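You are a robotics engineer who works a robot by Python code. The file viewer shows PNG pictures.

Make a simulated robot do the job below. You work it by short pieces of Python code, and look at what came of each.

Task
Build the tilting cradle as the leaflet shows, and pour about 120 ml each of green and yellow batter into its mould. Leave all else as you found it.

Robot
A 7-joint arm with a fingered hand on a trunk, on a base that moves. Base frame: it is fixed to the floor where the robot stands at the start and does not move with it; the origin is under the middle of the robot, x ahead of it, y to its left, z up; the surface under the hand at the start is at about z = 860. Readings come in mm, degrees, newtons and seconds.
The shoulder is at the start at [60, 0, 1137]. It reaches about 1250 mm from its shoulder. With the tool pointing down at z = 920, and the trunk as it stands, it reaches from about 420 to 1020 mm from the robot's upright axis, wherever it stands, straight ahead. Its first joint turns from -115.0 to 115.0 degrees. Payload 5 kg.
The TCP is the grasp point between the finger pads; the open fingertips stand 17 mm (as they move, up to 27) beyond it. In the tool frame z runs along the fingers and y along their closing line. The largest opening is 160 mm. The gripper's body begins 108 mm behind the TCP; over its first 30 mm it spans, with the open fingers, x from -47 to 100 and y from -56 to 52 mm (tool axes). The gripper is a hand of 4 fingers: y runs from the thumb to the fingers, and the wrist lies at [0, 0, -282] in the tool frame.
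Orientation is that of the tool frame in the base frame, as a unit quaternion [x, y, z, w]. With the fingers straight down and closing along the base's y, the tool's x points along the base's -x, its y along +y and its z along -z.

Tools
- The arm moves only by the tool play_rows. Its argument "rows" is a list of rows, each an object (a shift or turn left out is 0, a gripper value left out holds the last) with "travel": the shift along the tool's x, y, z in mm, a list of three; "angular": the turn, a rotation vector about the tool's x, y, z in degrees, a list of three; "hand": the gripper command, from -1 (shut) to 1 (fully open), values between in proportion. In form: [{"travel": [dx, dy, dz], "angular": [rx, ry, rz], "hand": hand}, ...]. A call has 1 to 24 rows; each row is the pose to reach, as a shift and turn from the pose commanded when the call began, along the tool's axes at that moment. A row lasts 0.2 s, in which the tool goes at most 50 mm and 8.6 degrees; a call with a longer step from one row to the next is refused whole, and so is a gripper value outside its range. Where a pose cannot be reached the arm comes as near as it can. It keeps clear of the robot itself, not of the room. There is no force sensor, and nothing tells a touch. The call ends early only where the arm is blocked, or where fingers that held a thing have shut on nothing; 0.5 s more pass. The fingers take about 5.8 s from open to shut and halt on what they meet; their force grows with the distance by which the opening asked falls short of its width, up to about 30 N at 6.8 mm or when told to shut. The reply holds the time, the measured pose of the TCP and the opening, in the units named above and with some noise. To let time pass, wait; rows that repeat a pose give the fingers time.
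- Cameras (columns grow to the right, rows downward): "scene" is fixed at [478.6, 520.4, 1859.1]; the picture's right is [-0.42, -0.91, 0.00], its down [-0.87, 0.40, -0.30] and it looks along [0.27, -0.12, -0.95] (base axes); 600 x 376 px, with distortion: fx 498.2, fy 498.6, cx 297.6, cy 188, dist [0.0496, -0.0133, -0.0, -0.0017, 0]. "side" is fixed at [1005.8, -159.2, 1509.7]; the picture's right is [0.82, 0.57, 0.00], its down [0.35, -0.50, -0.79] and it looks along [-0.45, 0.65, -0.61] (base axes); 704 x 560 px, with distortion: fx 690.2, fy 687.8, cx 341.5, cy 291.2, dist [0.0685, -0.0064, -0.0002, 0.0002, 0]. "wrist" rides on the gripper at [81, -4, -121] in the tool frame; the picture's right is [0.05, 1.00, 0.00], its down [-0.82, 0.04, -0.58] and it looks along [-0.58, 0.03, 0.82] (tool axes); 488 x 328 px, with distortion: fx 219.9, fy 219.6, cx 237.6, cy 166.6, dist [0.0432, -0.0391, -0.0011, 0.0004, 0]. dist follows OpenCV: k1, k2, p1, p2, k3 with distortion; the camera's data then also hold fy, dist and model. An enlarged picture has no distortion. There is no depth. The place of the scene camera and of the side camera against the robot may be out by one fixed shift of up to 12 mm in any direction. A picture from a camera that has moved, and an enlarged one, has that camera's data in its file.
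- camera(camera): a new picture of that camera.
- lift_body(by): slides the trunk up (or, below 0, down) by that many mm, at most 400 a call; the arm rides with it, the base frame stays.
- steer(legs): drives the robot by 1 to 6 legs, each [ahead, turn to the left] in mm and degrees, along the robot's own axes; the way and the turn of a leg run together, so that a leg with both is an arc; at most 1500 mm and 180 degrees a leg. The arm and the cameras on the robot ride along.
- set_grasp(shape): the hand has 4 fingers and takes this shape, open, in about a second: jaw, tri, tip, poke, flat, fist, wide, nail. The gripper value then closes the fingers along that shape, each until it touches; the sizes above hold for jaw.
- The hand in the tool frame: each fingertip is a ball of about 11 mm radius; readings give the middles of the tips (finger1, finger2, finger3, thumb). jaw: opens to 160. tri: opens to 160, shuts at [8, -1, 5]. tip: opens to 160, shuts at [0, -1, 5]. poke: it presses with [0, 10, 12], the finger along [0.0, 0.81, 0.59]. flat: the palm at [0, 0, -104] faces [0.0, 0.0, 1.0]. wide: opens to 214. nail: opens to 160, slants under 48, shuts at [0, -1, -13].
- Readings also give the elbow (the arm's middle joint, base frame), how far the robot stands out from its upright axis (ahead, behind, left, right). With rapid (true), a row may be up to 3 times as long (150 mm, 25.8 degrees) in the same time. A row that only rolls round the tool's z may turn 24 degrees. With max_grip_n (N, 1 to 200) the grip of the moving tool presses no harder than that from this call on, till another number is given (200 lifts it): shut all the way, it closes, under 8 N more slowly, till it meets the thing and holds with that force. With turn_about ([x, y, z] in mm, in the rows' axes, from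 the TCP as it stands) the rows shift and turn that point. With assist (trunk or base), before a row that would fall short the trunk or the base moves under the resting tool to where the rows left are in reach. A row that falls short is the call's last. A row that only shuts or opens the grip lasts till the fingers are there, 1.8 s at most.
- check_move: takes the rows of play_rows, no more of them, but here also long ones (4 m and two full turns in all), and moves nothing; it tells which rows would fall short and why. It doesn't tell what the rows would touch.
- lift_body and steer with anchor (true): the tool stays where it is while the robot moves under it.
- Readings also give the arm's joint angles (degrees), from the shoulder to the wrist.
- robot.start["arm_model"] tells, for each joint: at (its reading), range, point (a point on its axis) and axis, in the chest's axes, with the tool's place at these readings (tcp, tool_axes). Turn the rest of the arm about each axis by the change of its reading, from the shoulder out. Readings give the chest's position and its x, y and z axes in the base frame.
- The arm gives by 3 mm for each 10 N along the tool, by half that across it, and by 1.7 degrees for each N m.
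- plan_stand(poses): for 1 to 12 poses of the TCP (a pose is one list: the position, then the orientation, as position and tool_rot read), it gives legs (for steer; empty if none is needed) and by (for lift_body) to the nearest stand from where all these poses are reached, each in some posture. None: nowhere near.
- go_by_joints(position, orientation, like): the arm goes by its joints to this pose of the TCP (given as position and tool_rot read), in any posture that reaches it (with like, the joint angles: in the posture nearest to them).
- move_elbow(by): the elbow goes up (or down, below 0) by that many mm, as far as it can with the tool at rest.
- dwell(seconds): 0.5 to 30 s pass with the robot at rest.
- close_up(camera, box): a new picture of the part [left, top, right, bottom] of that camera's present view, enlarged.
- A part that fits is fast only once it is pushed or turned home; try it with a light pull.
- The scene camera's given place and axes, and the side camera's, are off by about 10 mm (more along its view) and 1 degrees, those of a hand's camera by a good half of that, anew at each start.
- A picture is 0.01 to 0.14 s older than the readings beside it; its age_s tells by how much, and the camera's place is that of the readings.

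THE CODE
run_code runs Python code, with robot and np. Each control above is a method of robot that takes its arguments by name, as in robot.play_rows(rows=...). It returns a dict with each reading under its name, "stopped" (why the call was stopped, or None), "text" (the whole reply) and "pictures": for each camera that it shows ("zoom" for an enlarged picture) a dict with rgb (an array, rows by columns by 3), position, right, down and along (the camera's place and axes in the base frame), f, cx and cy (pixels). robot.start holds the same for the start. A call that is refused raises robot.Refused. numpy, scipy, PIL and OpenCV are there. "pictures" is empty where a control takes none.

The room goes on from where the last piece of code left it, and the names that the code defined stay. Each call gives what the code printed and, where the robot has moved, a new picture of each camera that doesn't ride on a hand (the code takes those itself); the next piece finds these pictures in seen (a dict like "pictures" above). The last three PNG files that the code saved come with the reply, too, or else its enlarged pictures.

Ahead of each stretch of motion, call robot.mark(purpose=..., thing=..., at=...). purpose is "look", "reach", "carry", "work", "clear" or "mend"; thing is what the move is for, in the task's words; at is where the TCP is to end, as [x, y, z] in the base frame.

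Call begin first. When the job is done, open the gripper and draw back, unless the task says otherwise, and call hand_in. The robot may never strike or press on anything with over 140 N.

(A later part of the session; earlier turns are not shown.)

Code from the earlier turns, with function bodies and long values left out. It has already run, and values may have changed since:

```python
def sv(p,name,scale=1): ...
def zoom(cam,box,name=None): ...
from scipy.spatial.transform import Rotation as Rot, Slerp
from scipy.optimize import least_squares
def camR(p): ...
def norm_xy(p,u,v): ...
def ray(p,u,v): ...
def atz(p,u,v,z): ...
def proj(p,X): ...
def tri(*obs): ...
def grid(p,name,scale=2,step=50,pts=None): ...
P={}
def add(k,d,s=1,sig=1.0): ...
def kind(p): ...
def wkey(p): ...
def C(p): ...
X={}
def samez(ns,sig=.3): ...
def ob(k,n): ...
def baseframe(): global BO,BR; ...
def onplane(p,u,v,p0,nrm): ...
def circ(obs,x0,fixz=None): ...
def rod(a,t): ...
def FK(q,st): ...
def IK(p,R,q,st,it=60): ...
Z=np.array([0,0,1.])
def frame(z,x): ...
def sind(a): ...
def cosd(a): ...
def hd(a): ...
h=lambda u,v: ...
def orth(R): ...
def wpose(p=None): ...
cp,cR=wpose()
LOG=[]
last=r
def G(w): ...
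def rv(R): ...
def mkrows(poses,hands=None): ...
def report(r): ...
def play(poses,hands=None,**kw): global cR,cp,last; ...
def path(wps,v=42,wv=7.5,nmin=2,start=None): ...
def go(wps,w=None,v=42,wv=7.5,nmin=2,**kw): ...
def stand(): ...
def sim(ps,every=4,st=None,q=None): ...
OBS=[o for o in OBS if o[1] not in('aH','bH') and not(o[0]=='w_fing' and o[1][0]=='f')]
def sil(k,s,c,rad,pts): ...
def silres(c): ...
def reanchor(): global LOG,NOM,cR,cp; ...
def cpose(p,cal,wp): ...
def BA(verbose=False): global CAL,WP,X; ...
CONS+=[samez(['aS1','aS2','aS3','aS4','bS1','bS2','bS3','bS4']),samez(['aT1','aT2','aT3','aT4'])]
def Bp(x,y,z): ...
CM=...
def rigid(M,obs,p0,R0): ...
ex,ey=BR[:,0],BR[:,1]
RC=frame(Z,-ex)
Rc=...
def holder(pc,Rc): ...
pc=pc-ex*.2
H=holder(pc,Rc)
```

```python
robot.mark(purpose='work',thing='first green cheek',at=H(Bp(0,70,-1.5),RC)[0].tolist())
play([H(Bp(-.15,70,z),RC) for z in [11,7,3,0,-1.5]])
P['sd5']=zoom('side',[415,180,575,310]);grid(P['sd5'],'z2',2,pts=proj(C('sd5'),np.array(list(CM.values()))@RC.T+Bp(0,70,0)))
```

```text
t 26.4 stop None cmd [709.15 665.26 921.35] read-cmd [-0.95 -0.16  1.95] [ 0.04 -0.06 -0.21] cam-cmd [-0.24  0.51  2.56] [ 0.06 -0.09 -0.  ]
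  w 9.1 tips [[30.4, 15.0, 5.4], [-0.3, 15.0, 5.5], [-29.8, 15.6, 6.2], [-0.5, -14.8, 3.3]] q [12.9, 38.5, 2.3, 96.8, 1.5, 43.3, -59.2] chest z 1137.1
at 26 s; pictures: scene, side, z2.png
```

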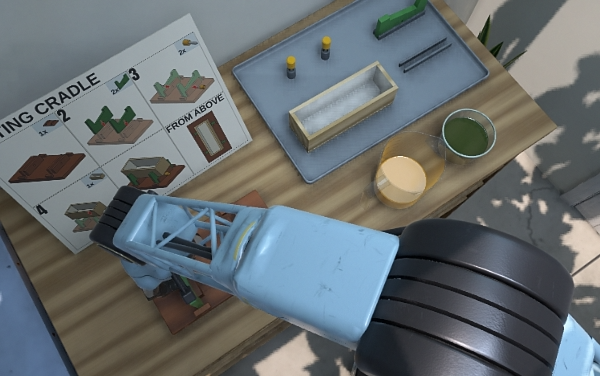

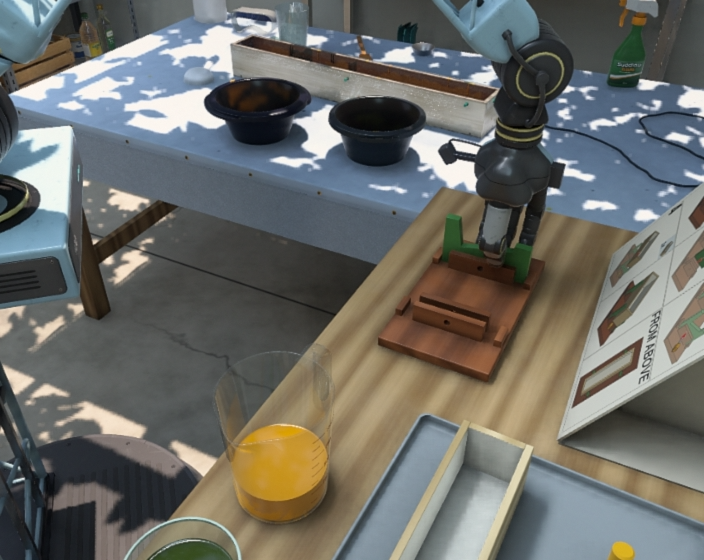

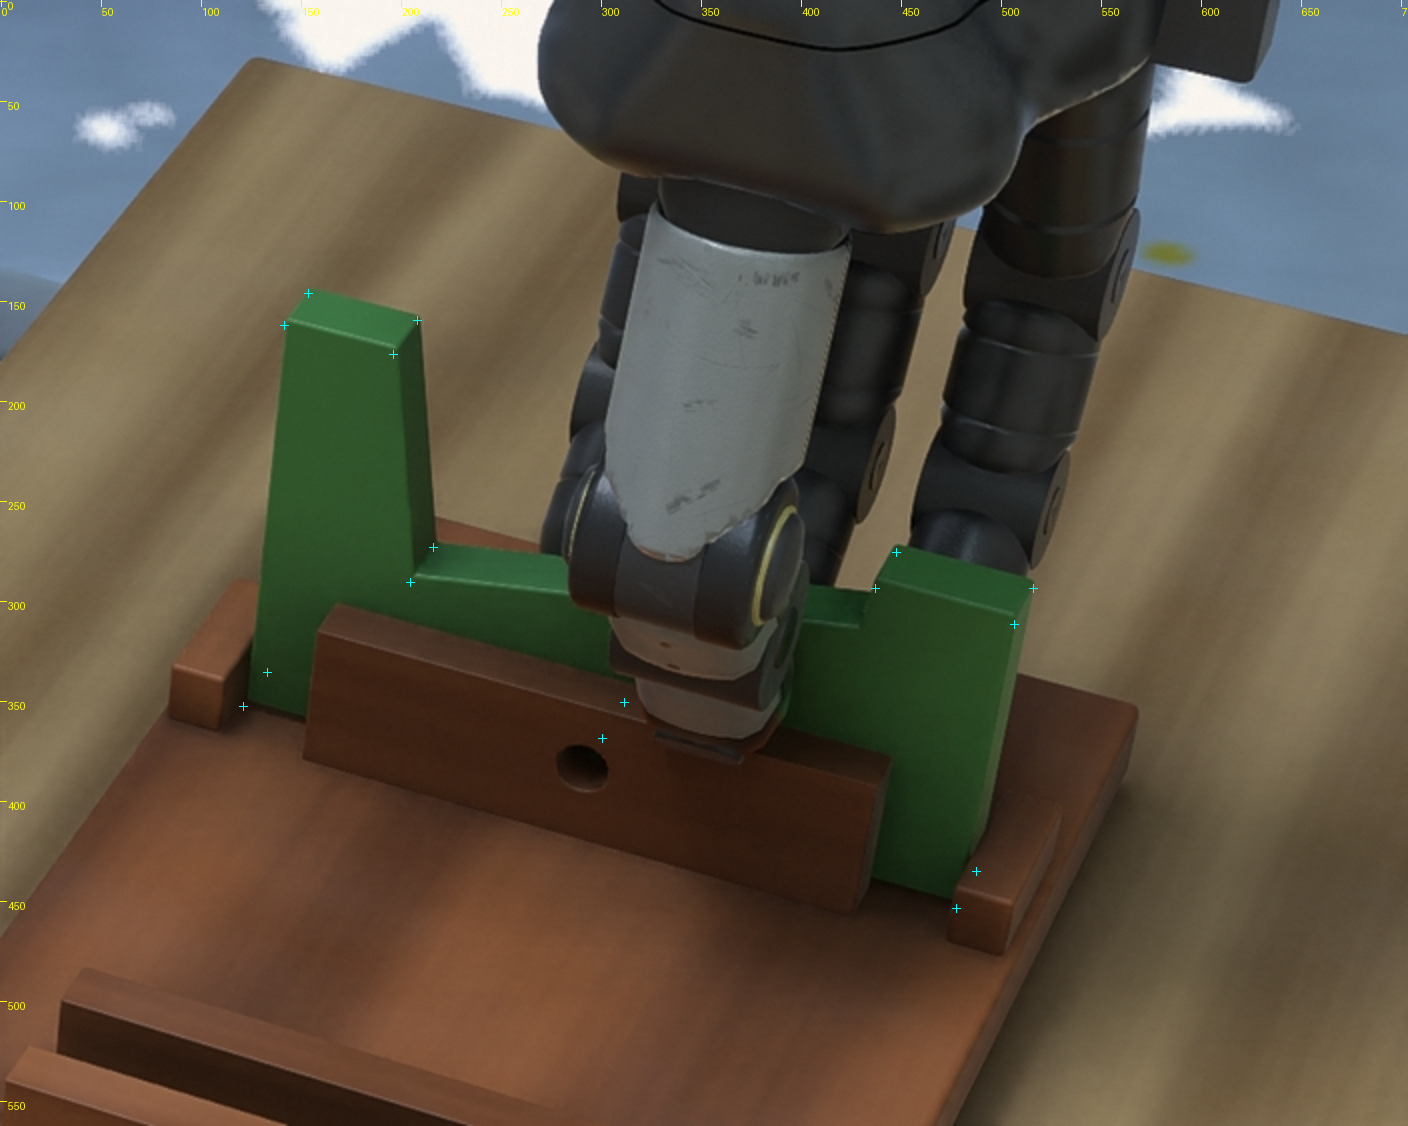

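```python
LOG.pop()
robot.mark(purpose='clear',thing='first green cheek',at=(cp+[0,0,3]).tolist())
play([(cp+[0,0,z],cR) for z in [1,2,3]],[G(42)]*3)
P['sd5']=zoom('side',[415,180,575,310]);grid(P['sd5'],'z2',2,pts=proj(C('sd5'),np.array(list(CM.values()))@RC.T+Bp(0,70,0)))
```

```text
t 27.5 stop None cmd [709.15 665.26 924.35] read-cmd [-0.65 -0.46 -1.05] [-0.09  0.05 -0.21] cam-cmd [ 0.37 -0.42 -0.12] [-0.1  -0.07 -0.15]
  w 26.3 tips [[30.4, 23.1, 6.7], [0.2, 23.9, 5.7], [-29.9, 24.2, 5.7], [-0.1, -24.4, 3.6]] q [12.8, 38.5, 2.2, 96.7, 1.4, 43.5, -59.1] chest z 1136.8
at 28 s; pictures: scene, side, z2.png
```

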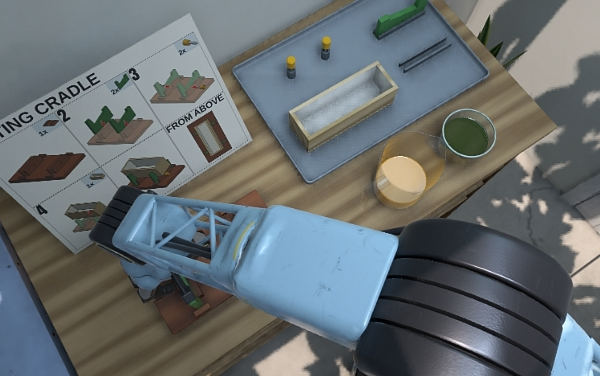

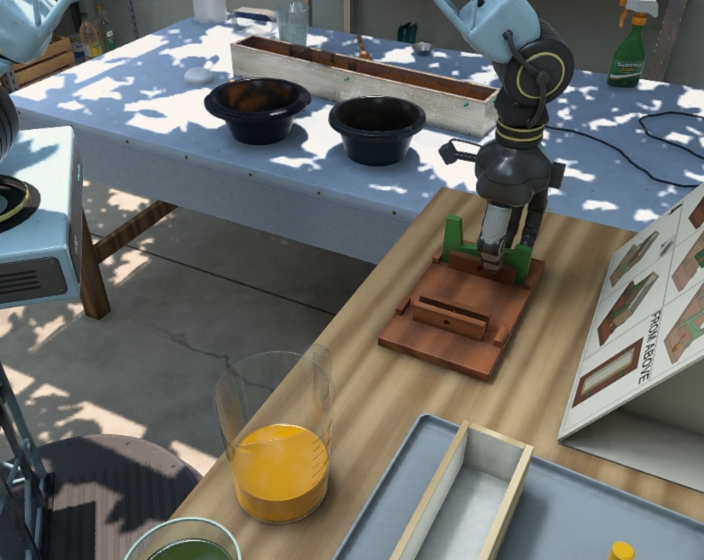

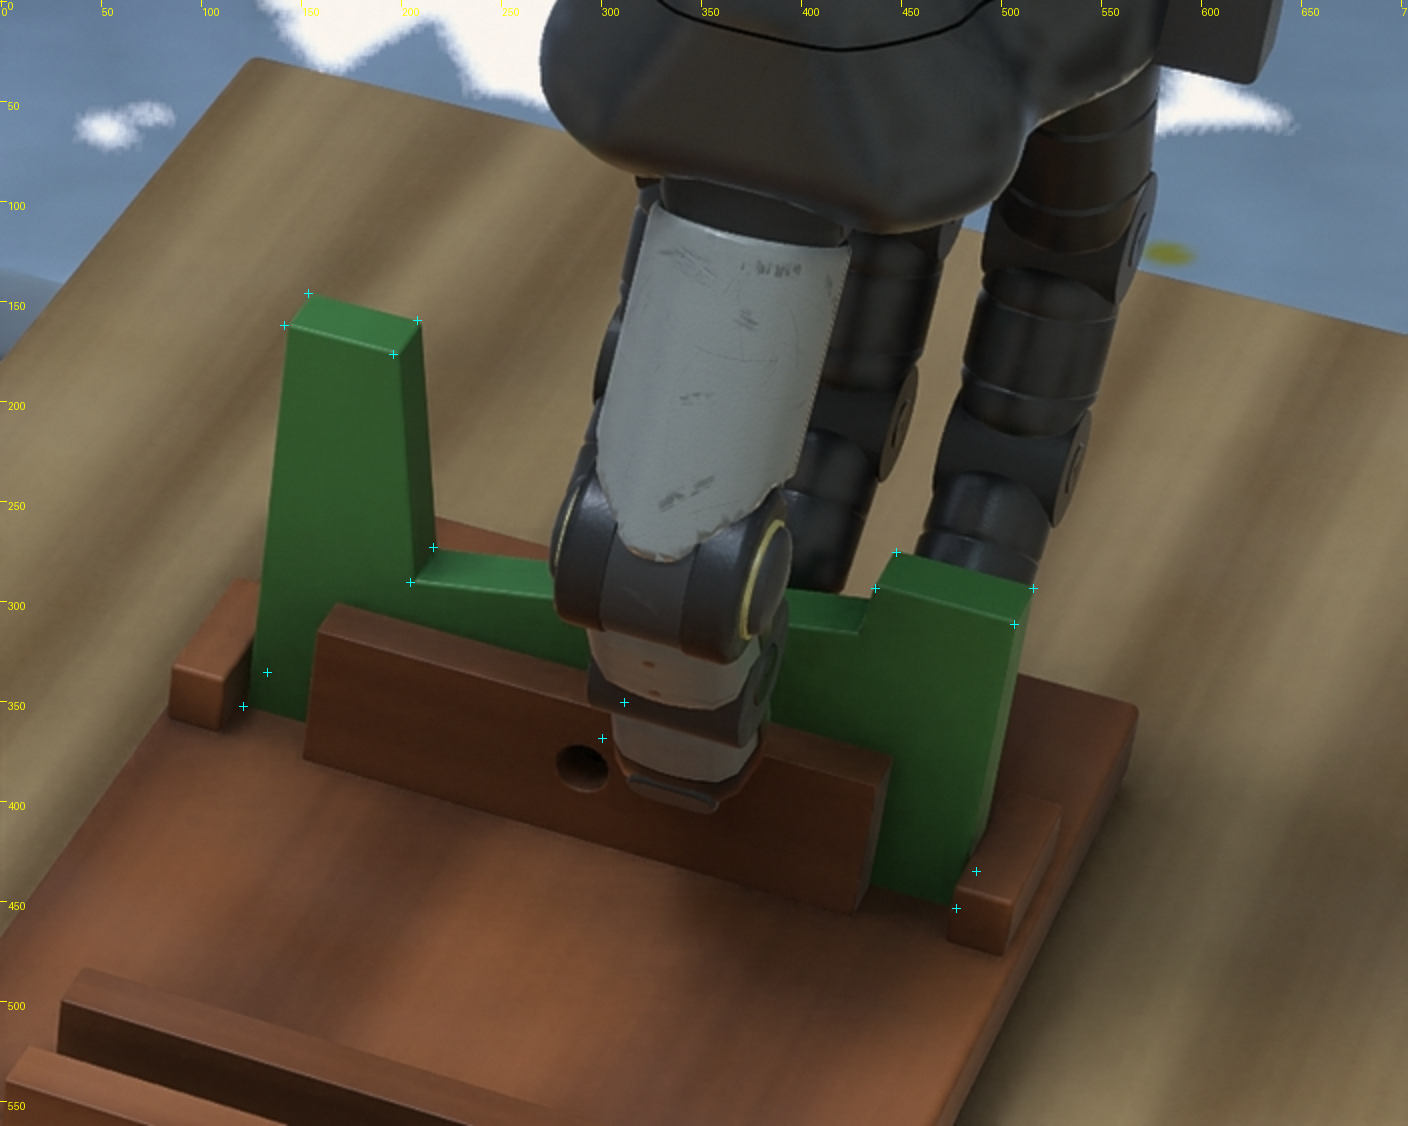

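```python
dl=rv(frame(-Z,-ex).T@cR);print(dl);TILT=rod([1,0,0],np.radians(dl[0]))
uB=-hd(96.45);cB=(X['bS1']+X['bS2'])/2+64.8*uB;cB[2]=X['bS1'][2]-59
gB=cB-18*uB+47*Z;RgB=frame(-Z,-uB)@TILT;print(cB,gB)
robot.mark(purpose='reach',thing='second green cheek',at=gB.tolist())
go([(cp+[0,0,55],cR),([800,420,1030],rod(Z,np.radians(-35))@cR),(gB+[-25,30,110],RgB),(gB+[0,0,55],RgB),(gB,RgB)],w=36,v=45)
P['w6']=robot.camera(camera='wrist')['pictures']['wrist'];grid(P['w6'],'z1',2,pts=proj(C('w6'),np.array(list(CM.values()))@frame(Z,uB).T+cB))
```

```text
[-2.73  0.11 -0.21]
[1015.42    1.32  865.65] [1013.39   19.21  912.65]
t 32.5 stop None cmd [1013.39   19.21  912.65] read-cmd [ 2.41 -1.31 -0.65] [ 0.09  0.06 -0.04] cam-cmd [ 1.64 -1.75  0.41] [0.1  0.06 0.15]
  w 36.3 tips [[29.5, 29.7, 5.8], [-0.6, 29.0, 5.6], [-30.6, 29.0, 6.6], [-0.4, -29.6, 3.6]] q [52.7, 56.6, -21.3, 65.4, 21.9, 59.2, -31.4] chest z 1136.9
at 33 s; pictures: scene, side, z1.png
```

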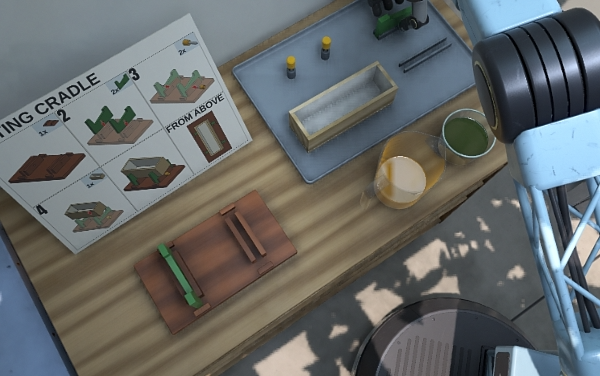

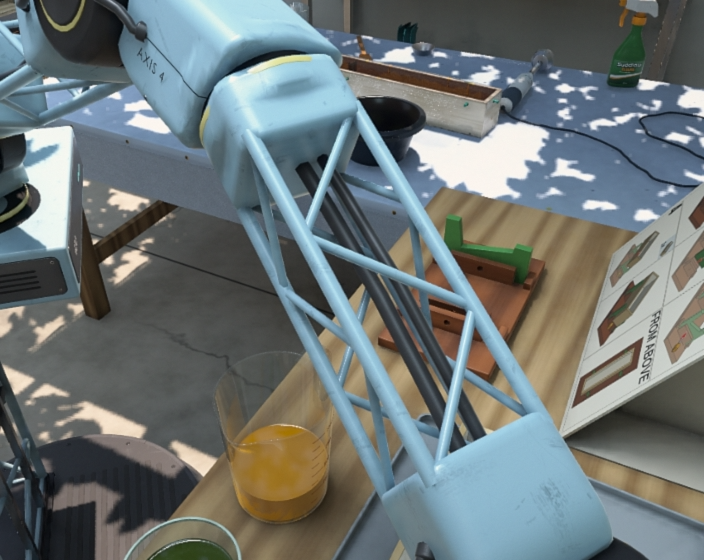

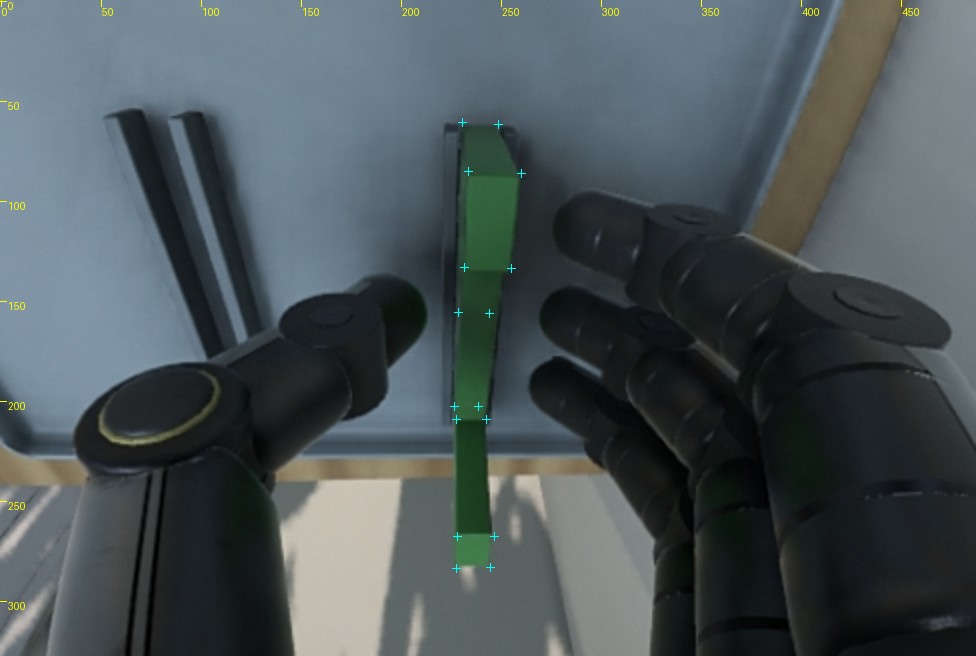

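```python
g=gB+[-2.3,0.5,0]
play([(g,RgB),(g,RgB)],[G(20),-1],max_grip_n=15)
assert 6<last['gripper_width']<13
RpB=frame(-Z,ex)@TILT;pB=Bp(17,-70,47+28+12)
robot.mark(purpose='carry',thing='second green cheek',at=Bp(17,-70,47).tolist())
go([(g+[0,0,30],RgB),(g+[-15,20,115],RgB),([830,330,1035],rod(Z,np.radians(-50))@RgB),(pB+[12,-25,25],RpB),(pB,RpB)],v=45)
P['w7']=robot.camera(camera='wrist')['pictures']['wrist'];grid(P['w7'],'z1',2,pts=proj(C('w7'),[X[n] for n in ['w1n','w1f','w4n','w4f','t5n','t5f','t4n','t4f','nearR','farR']]))
P['sd7']=zoom('side',[385,215,545,350]);grid(P['sd7'],'z2',2)
P['w7a']=zoom('wrist',[130,60,340,201]);grid(P['w7a'],'z3',2)
```

```text
t 34.2 stop None cmd [1011.09   19.71  912.65] read-cmd [ 1.11 -0.71 -0.65] [ 0.09  0.06 -0.04] cam-cmd [ 2.09 -0.61 -1.87] [ 0.18 -0.02  0.06]
  w 9.0 tips [[29.4, 13.5, 5.6], [-0.1, 13.6, 5.8], [-29.8, 13.9, 6.2], [-0.3, -17.4, 3.6]] q [52.6, 56.3, -21.3, 66.2, 21.9, 58.7, -31.6] chest z 1137.7
t 38.5 stop None cmd [724.79 526.58 965.22] read-cmd [-0.49 -0.18  1.18] [0.08 0.07 0.12] cam-cmd [0.48 0.53 1.93] [ 0.16 -0.02  0.17]
  w 9.0 tips [[30.6, 12.8, 6.6], [-0.1, 13.6, 5.8], [-29.8, 13.9, 6.2], [-0.3, -17.4, 3.6]] q [-13.4, 38.3, -44.7, 105.1, 30.8, 50.8, 87.5] chest z 1137.2
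at 38 s; pictures: scene, side, z1.png, z2.png, z3.png
```

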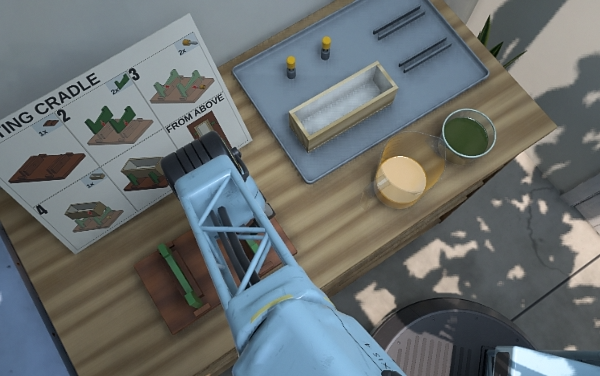

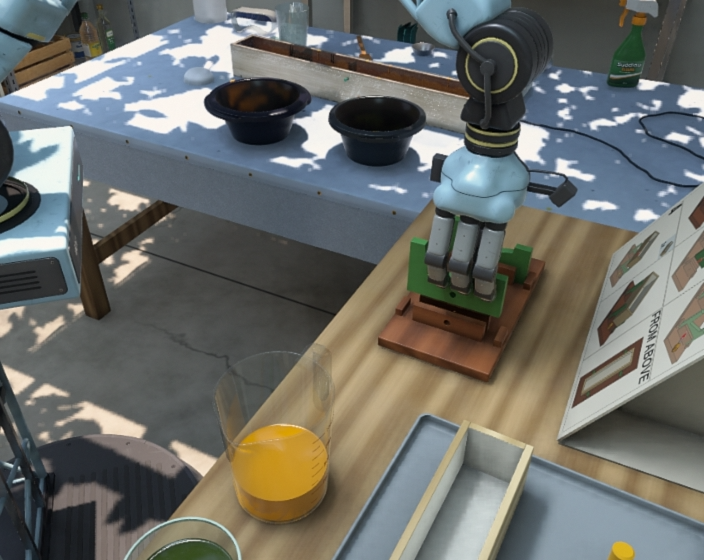

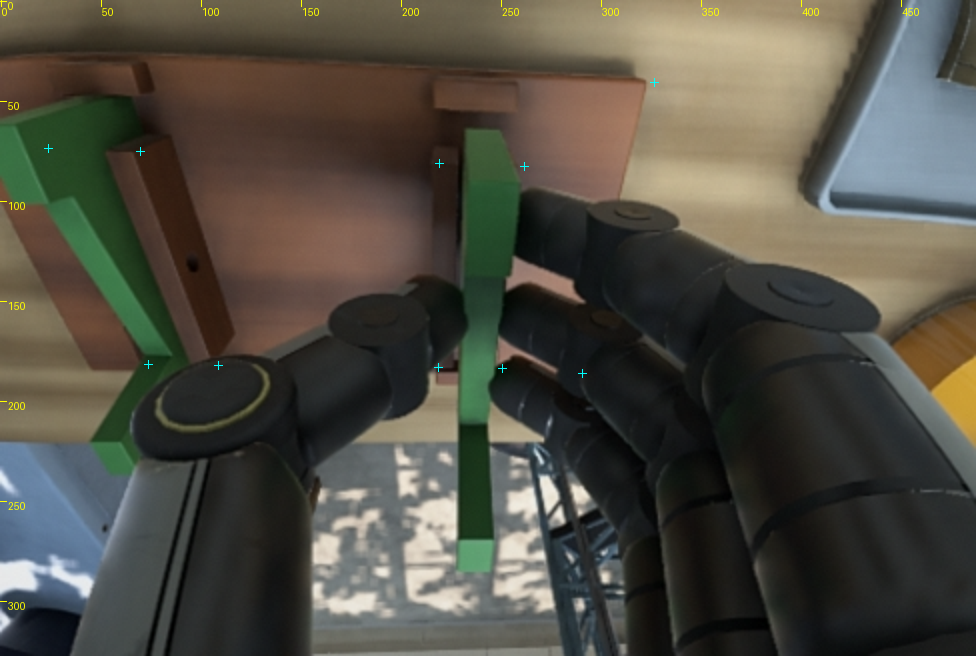

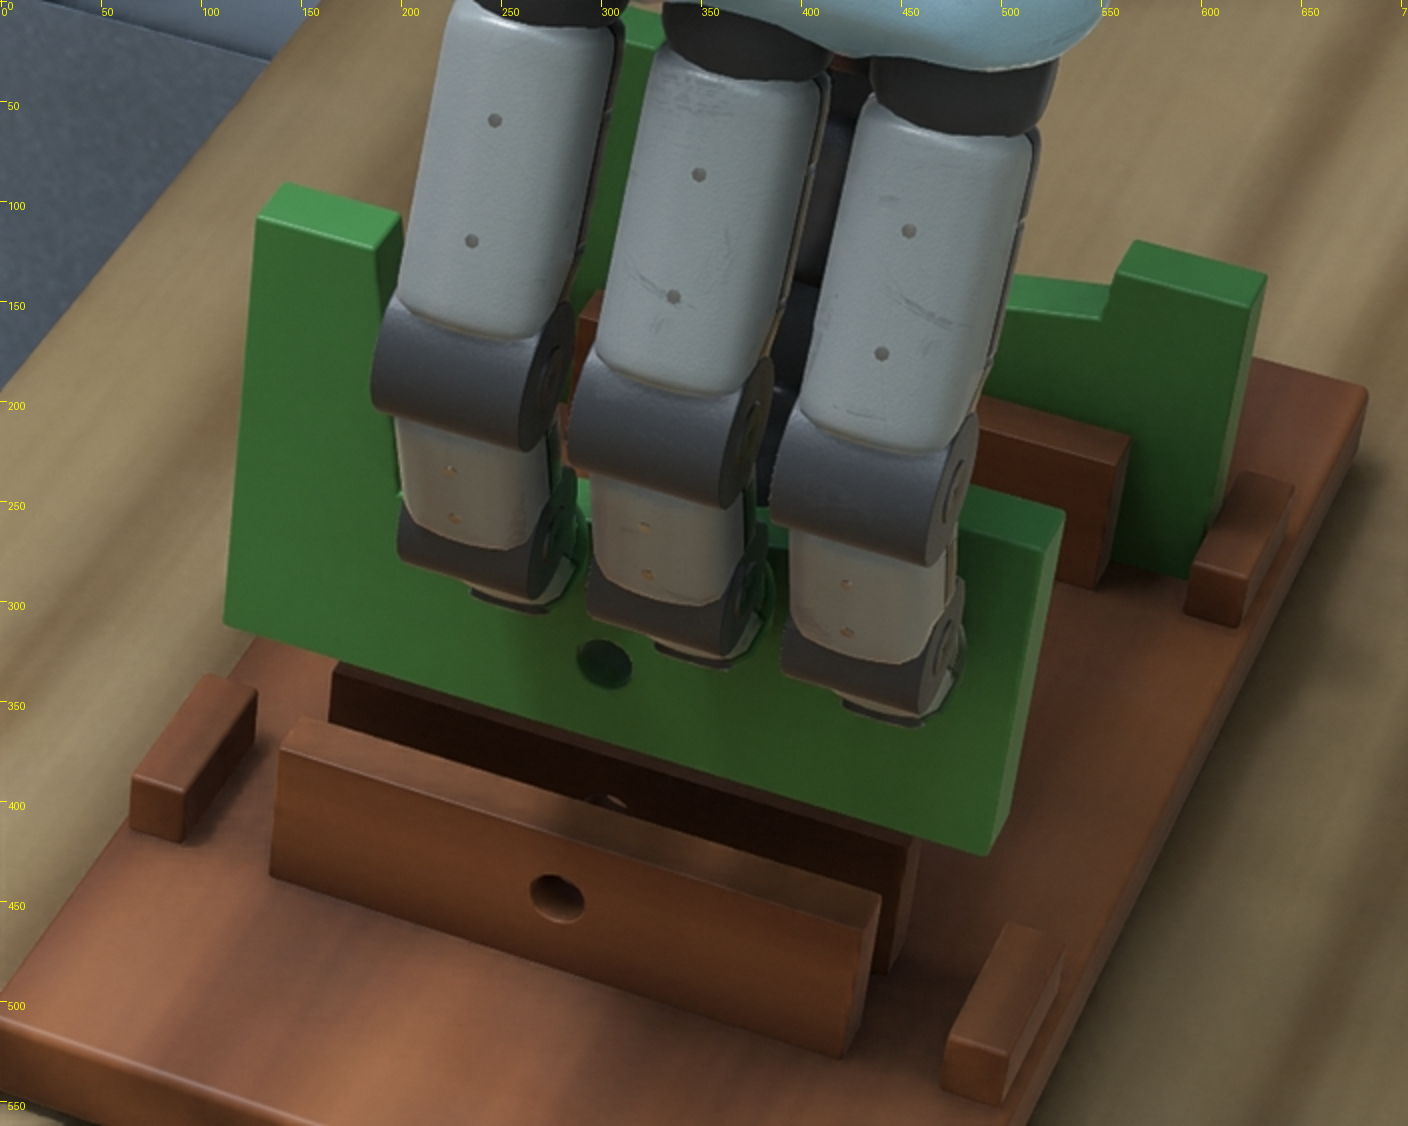

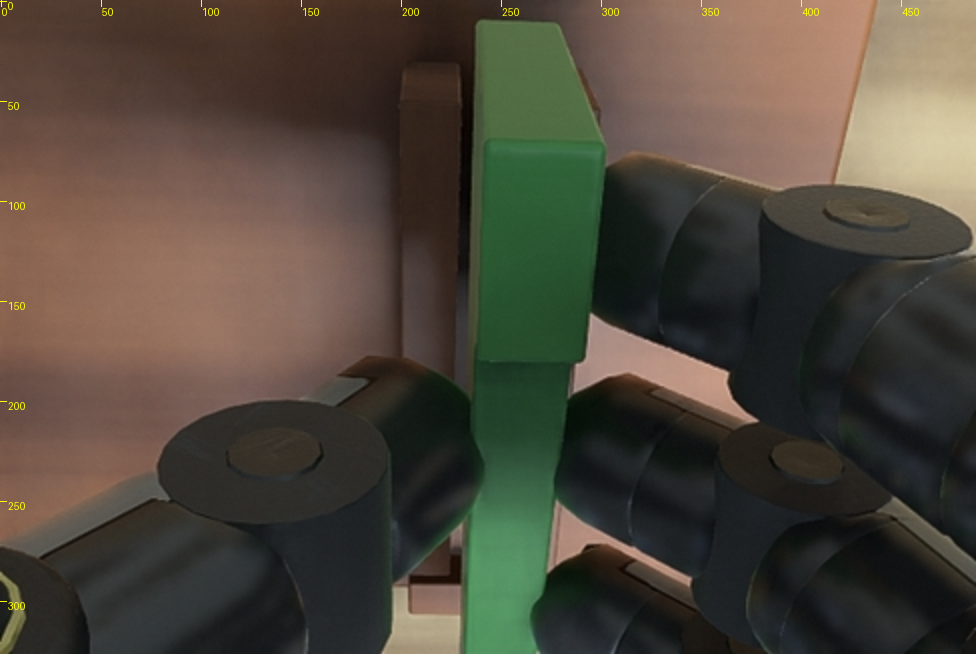

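```python
P['w7b']=zoom('wrist',[200,25,335,116]);grid(P['w7b'],'z1',2)
P['w7c']=zoom('wrist',[160,175,330,295]);grid(P['w7c'],'z2',2)
P['w7d']=zoom('wrist',[20,25,150,200]);grid(P['w7d'],'z3',3)
```

```text
at 38 s; pictures: z1.png, z2.png, z3.png
```

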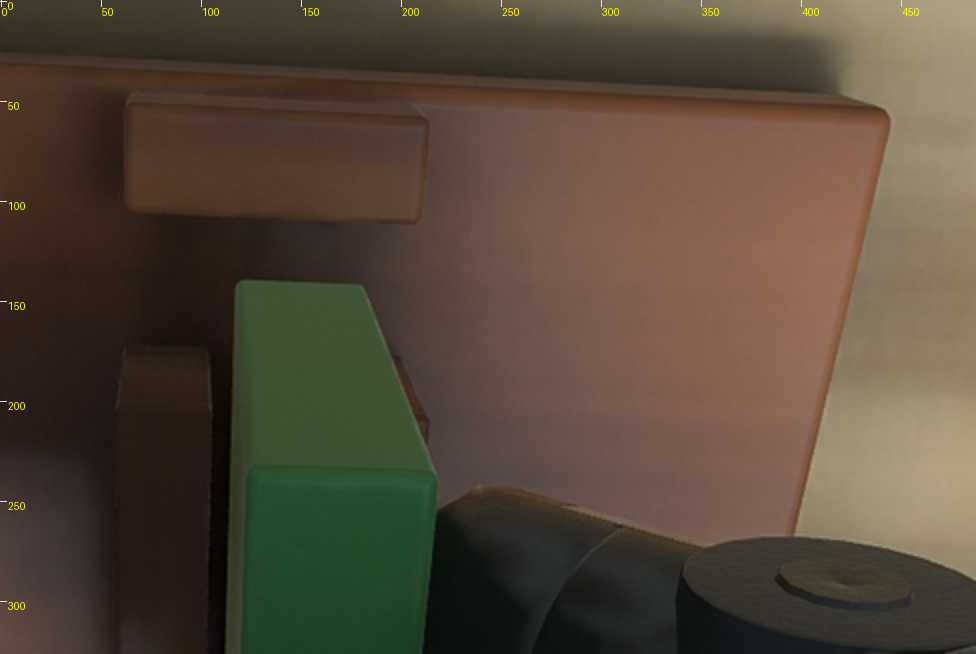

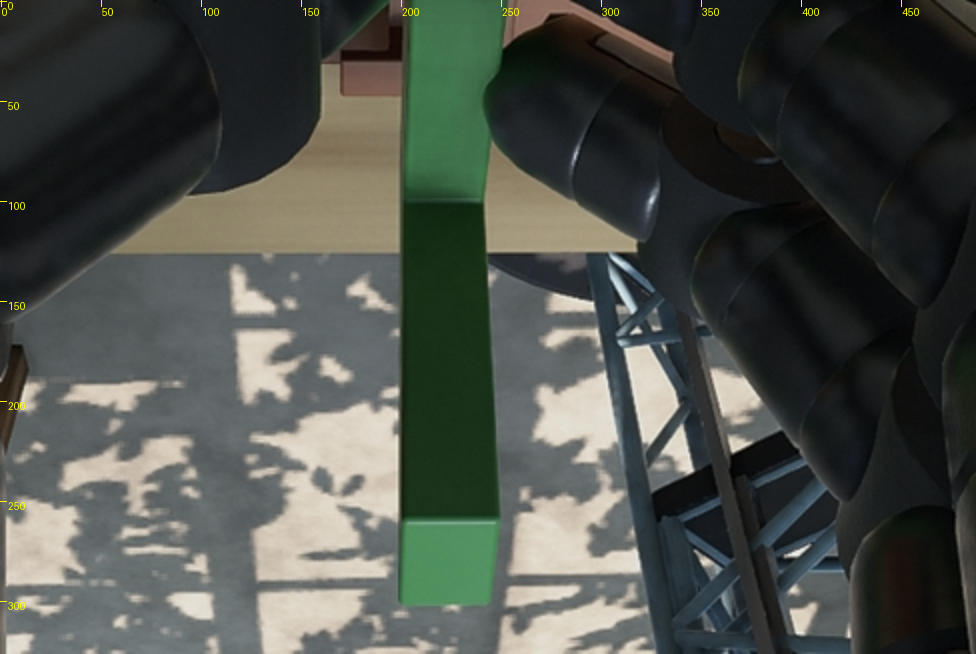

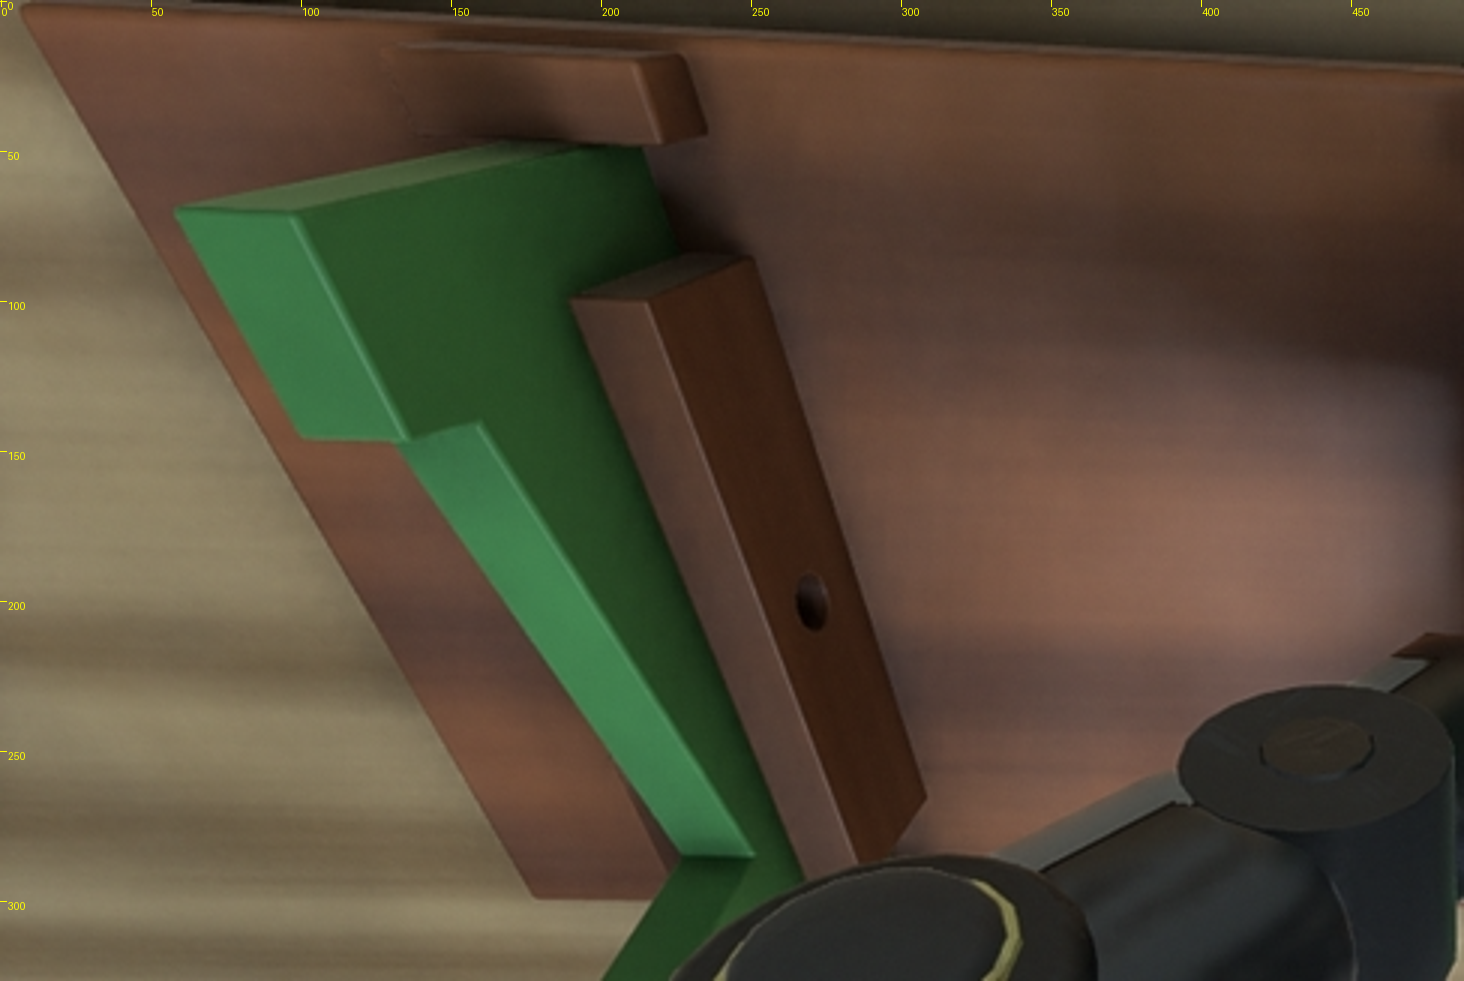

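```python
add('w7b',{'t4f':(116,409),'t3f':(213,412),'w1f':(430,418),'s1f_b':(124,211),'s1f_a':(421,224)},2)
add('w7a',{'t4n':(402,574),'t3n':(450,576)},2,1.5)
add('w7c',{'s1n_b':(341,60)},2)
add('w7d',{'t6f':(569,298),'t5f':(648,301),'H2i':(812,602),'s2f_a':(665,143)},3)
OBS=[o for o in OBS if o[1] not in ('nearR','farR','nearL','farL')];CONS.pop(0)
BA();baseframe();ex,ey=BR[:,0],BR[:,1];RC=frame(Z,-ex)
CM={k:(v[0]*.994,v[1]*.98,v[2]*.997) for k,v in CM.items()}
pc,Rc=rigid(CM,[('sd7',2,{'T1':(256,216),'T2':(284,181),'T3':(403,213),'T4':(374,249),'S1':(1044,548),'S2':(1066,510),'B1':(222,625),'B4':(988,857),'H':(605,664)}),
('w7b',2,{'B3':(234,279),'B4':(364,285),'S2':(246,464),'S1':(439,470)}),('w7a',2,{'S3':(476,360),'S4':(585,363)}),('w7c',2,{'V2':(403,200),'V':(484,202),'T3':(400,518),'T4':(500,518),'T2':(399,605),'T1':(491,606)})],Bp(0,-70,42),RC)
print((pc-Bp(0,0,0))@BR,rv(Rc@RC.T)@BR);print('tcp in cheek',(cp-pc)@Rc)
print(proj(C('sd7'),[X['w1n'],X['w1f'],Bp(0,-86.3,14.3)])*2+.5,(X['H2i']-Bp(0,0,0))@BR)
```

```text
anchor [ 0.2  -0.34 -0.05  0.03  0.02  0.01]
rms 0.32 {'sc': array([-1.06,  6.62,  7.68,  0.58,  0.31,  1.36]), 'sd': array([ 0.41,  3.61, 11.32, -0.13, -0.41, -0.17]), 'w': array([-2.15, -0.85,  8.9 ,  0.23, -0.15,  0.11])}
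[[ 0.02  0.19  0.1  -0.04 -0.01  0.  ]
 [ 0.36 -0.24 -0.16  0.01  0.02  0.02]
 [ 0.41 -0.04 -0.19  0.01  0.05 -0.02]
 [ 0.    0.15  0.02 -0.01 -0.    0.01]
 [-0.19 -0.1   0.07  0.04 -0.   -0.  ]]
base [698.19 594.21 905.35] 7.627377734095085
res mm [ 0.11  0.2   0.2   0.05 -0.15 -0.03  0.06  0.05  0.01  0.4   0.03  0.01  0.34 -0.1  -0.05 -0.48  0.1   0.19  0.28  0.18  0.07  0.07 -0.05  0.3  -0.25  0.32
  0.02 -0.27 -0.16 -0.32  0.13  0.11  0.06 -0.09  0.21  0.34 -0.03  0.29 -0.03 -0.05 -0.16 -0.29]
[  0.42 -71.53  42.15] [-1.02  0.07  0.44]
tcp in cheek [-17.07   0.33  45.19]
[[279.66 747.61]
 [862.57 930.99]
 [557.94 899.94]] [-0.11 53.82 14.41]
at 38 s; pictures: none, as the robot has not moved
```

```python
H=holder(pc,Rc)
robot.mark(purpose='carry',thing='second green cheek',at=H(Bp(0,-70,0),RC)[0].tolist())
play([H(Bp(0,-70,z),RC) for z in [38,34,30,27,23,18,14,11,7,3,0]])
LOG.pop()
P['sd8']=zoom('side',[385,215,545,350]);grid(P['sd8'],'z2',2,pts=proj(C('sd8'),np.array(list(CM.values()))@RC.T+Bp(0,-70,0)))
```

```text
t 41.0 stop None cmd [724.44 526.77 923.04] read-cmd [ 0.66 -0.37  0.66] [-0.27  0.03  0.08] cam-cmd [ 0.2  -0.11  1.36] [-0.2   0.03  0.14]
  w 9.1 tips [[30.6, 12.8, 6.6], [-0.1, 13.6, 5.8], [-29.8, 13.9, 6.2], [-0.3, -17.4, 3.6]] q [-11.2, 40.9, -41.8, 106.2, 34.0, 47.0, 85.5] chest z 1136.7
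at 41 s; pictures: scene, side, z2.png
```

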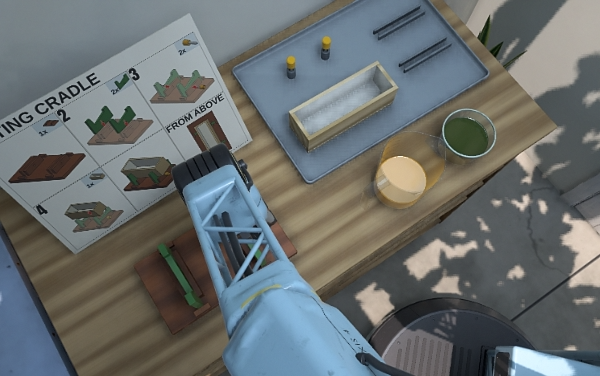

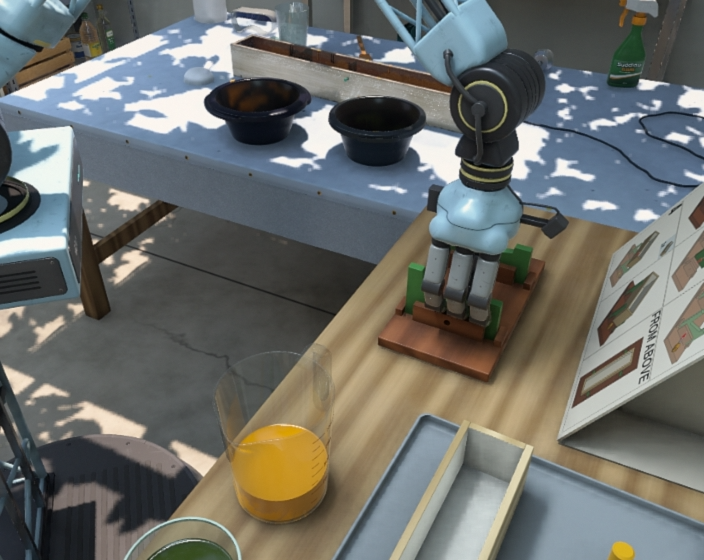

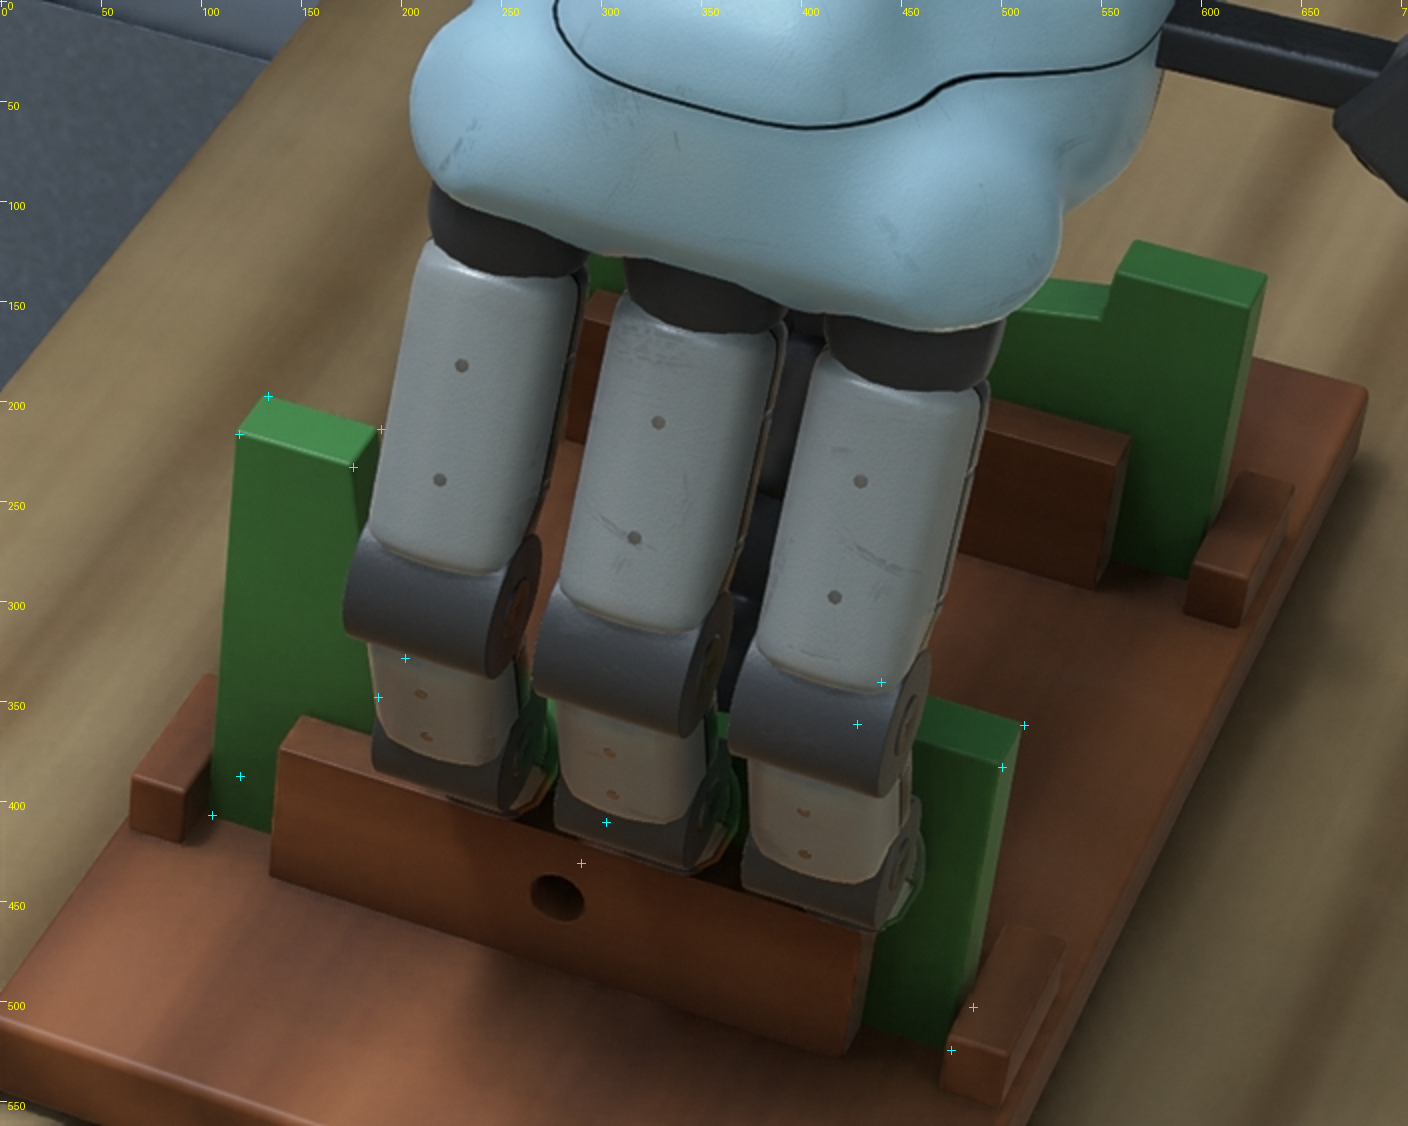

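```python
p0=cp+.6*ex
robot.mark(purpose='clear',thing='second green cheek',at=(p0+[15,-15,85]).tolist())
ps=[(p0,cR),(p0+[0,0,.7],cR),(p0+[0,0,1.5],cR),(p0+[0,0,3],cR)]
ps+=path([(p0+[0,0,45],cR),(p0+[15,-15,85],cR)],v=30,start=ps[-1])
play(ps,[None]+[G(60)]*(len(ps)-1))
r=robot.set_grasp(shape='tip');print(r['text']);last=r
P['sd9']=zoom('side',[385,215,545,350]);grid(P['sd9'],'z2',2,pts=proj(C('sd9'),np.array(list(CM.values()))@RC.T+Bp(0,-70,0)))
P['w9']=robot.camera(camera='wrist')['pictures']['wrist'];grid(P['w9'],'z1',2)
```

```text
t 44.7 stop None cmd [ 740.03  511.85 1008.04] read-cmd [-1.73 -1.25 -1.14] [-0.16  0.15  0.08] cam-cmd [-0.29 -1.32 -0.32] [-0.25  0.18  0.16]
  w 59.8 tips [[30.3, 41.0, 6.0], [0.6, 41.3, 5.9], [-29.8, 40.6, 5.6], [-0.3, -43.1, 4.2]] q [-12.1, 35.6, -46.1, 103.1, 28.7, 54.7, 87.6] chest z 1136.6
t: 45.6
position: [738.1, 511.0, 1006.8]
tool_rot: [0.998, 0.063, 0.0, 0.017]
gripper_width: 159.8
shape: tip
fingertips: [[29.9, 118.1, -9.9], [0.6, 89.9, 6.7], [-29.8, 116.0, -7.9], [0.0, -89.1, 5.8]]
joint angles: [-12.2, 35.6, -46.1, 103.1, 28.7, 54.7, 87.6]
elbow: [342.2, 473.1, 1526.3]
trunk travel left (down, up): [-492.0, 498.0]
robot x, y, heading: [129.3, 160.0, 50.3]
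stands out: [746.0, 310.0, 350.0, 371.0]
chest position: [132.9, 161.5, 1136.6]
chest axes: [[0.6344, 0.773, -0.0001], [-0.773, 0.6344, 0.0], [0.0, 0.0001, 1.0]]
at 46 s; pictures: scene, side, z2.png, z1.png
```

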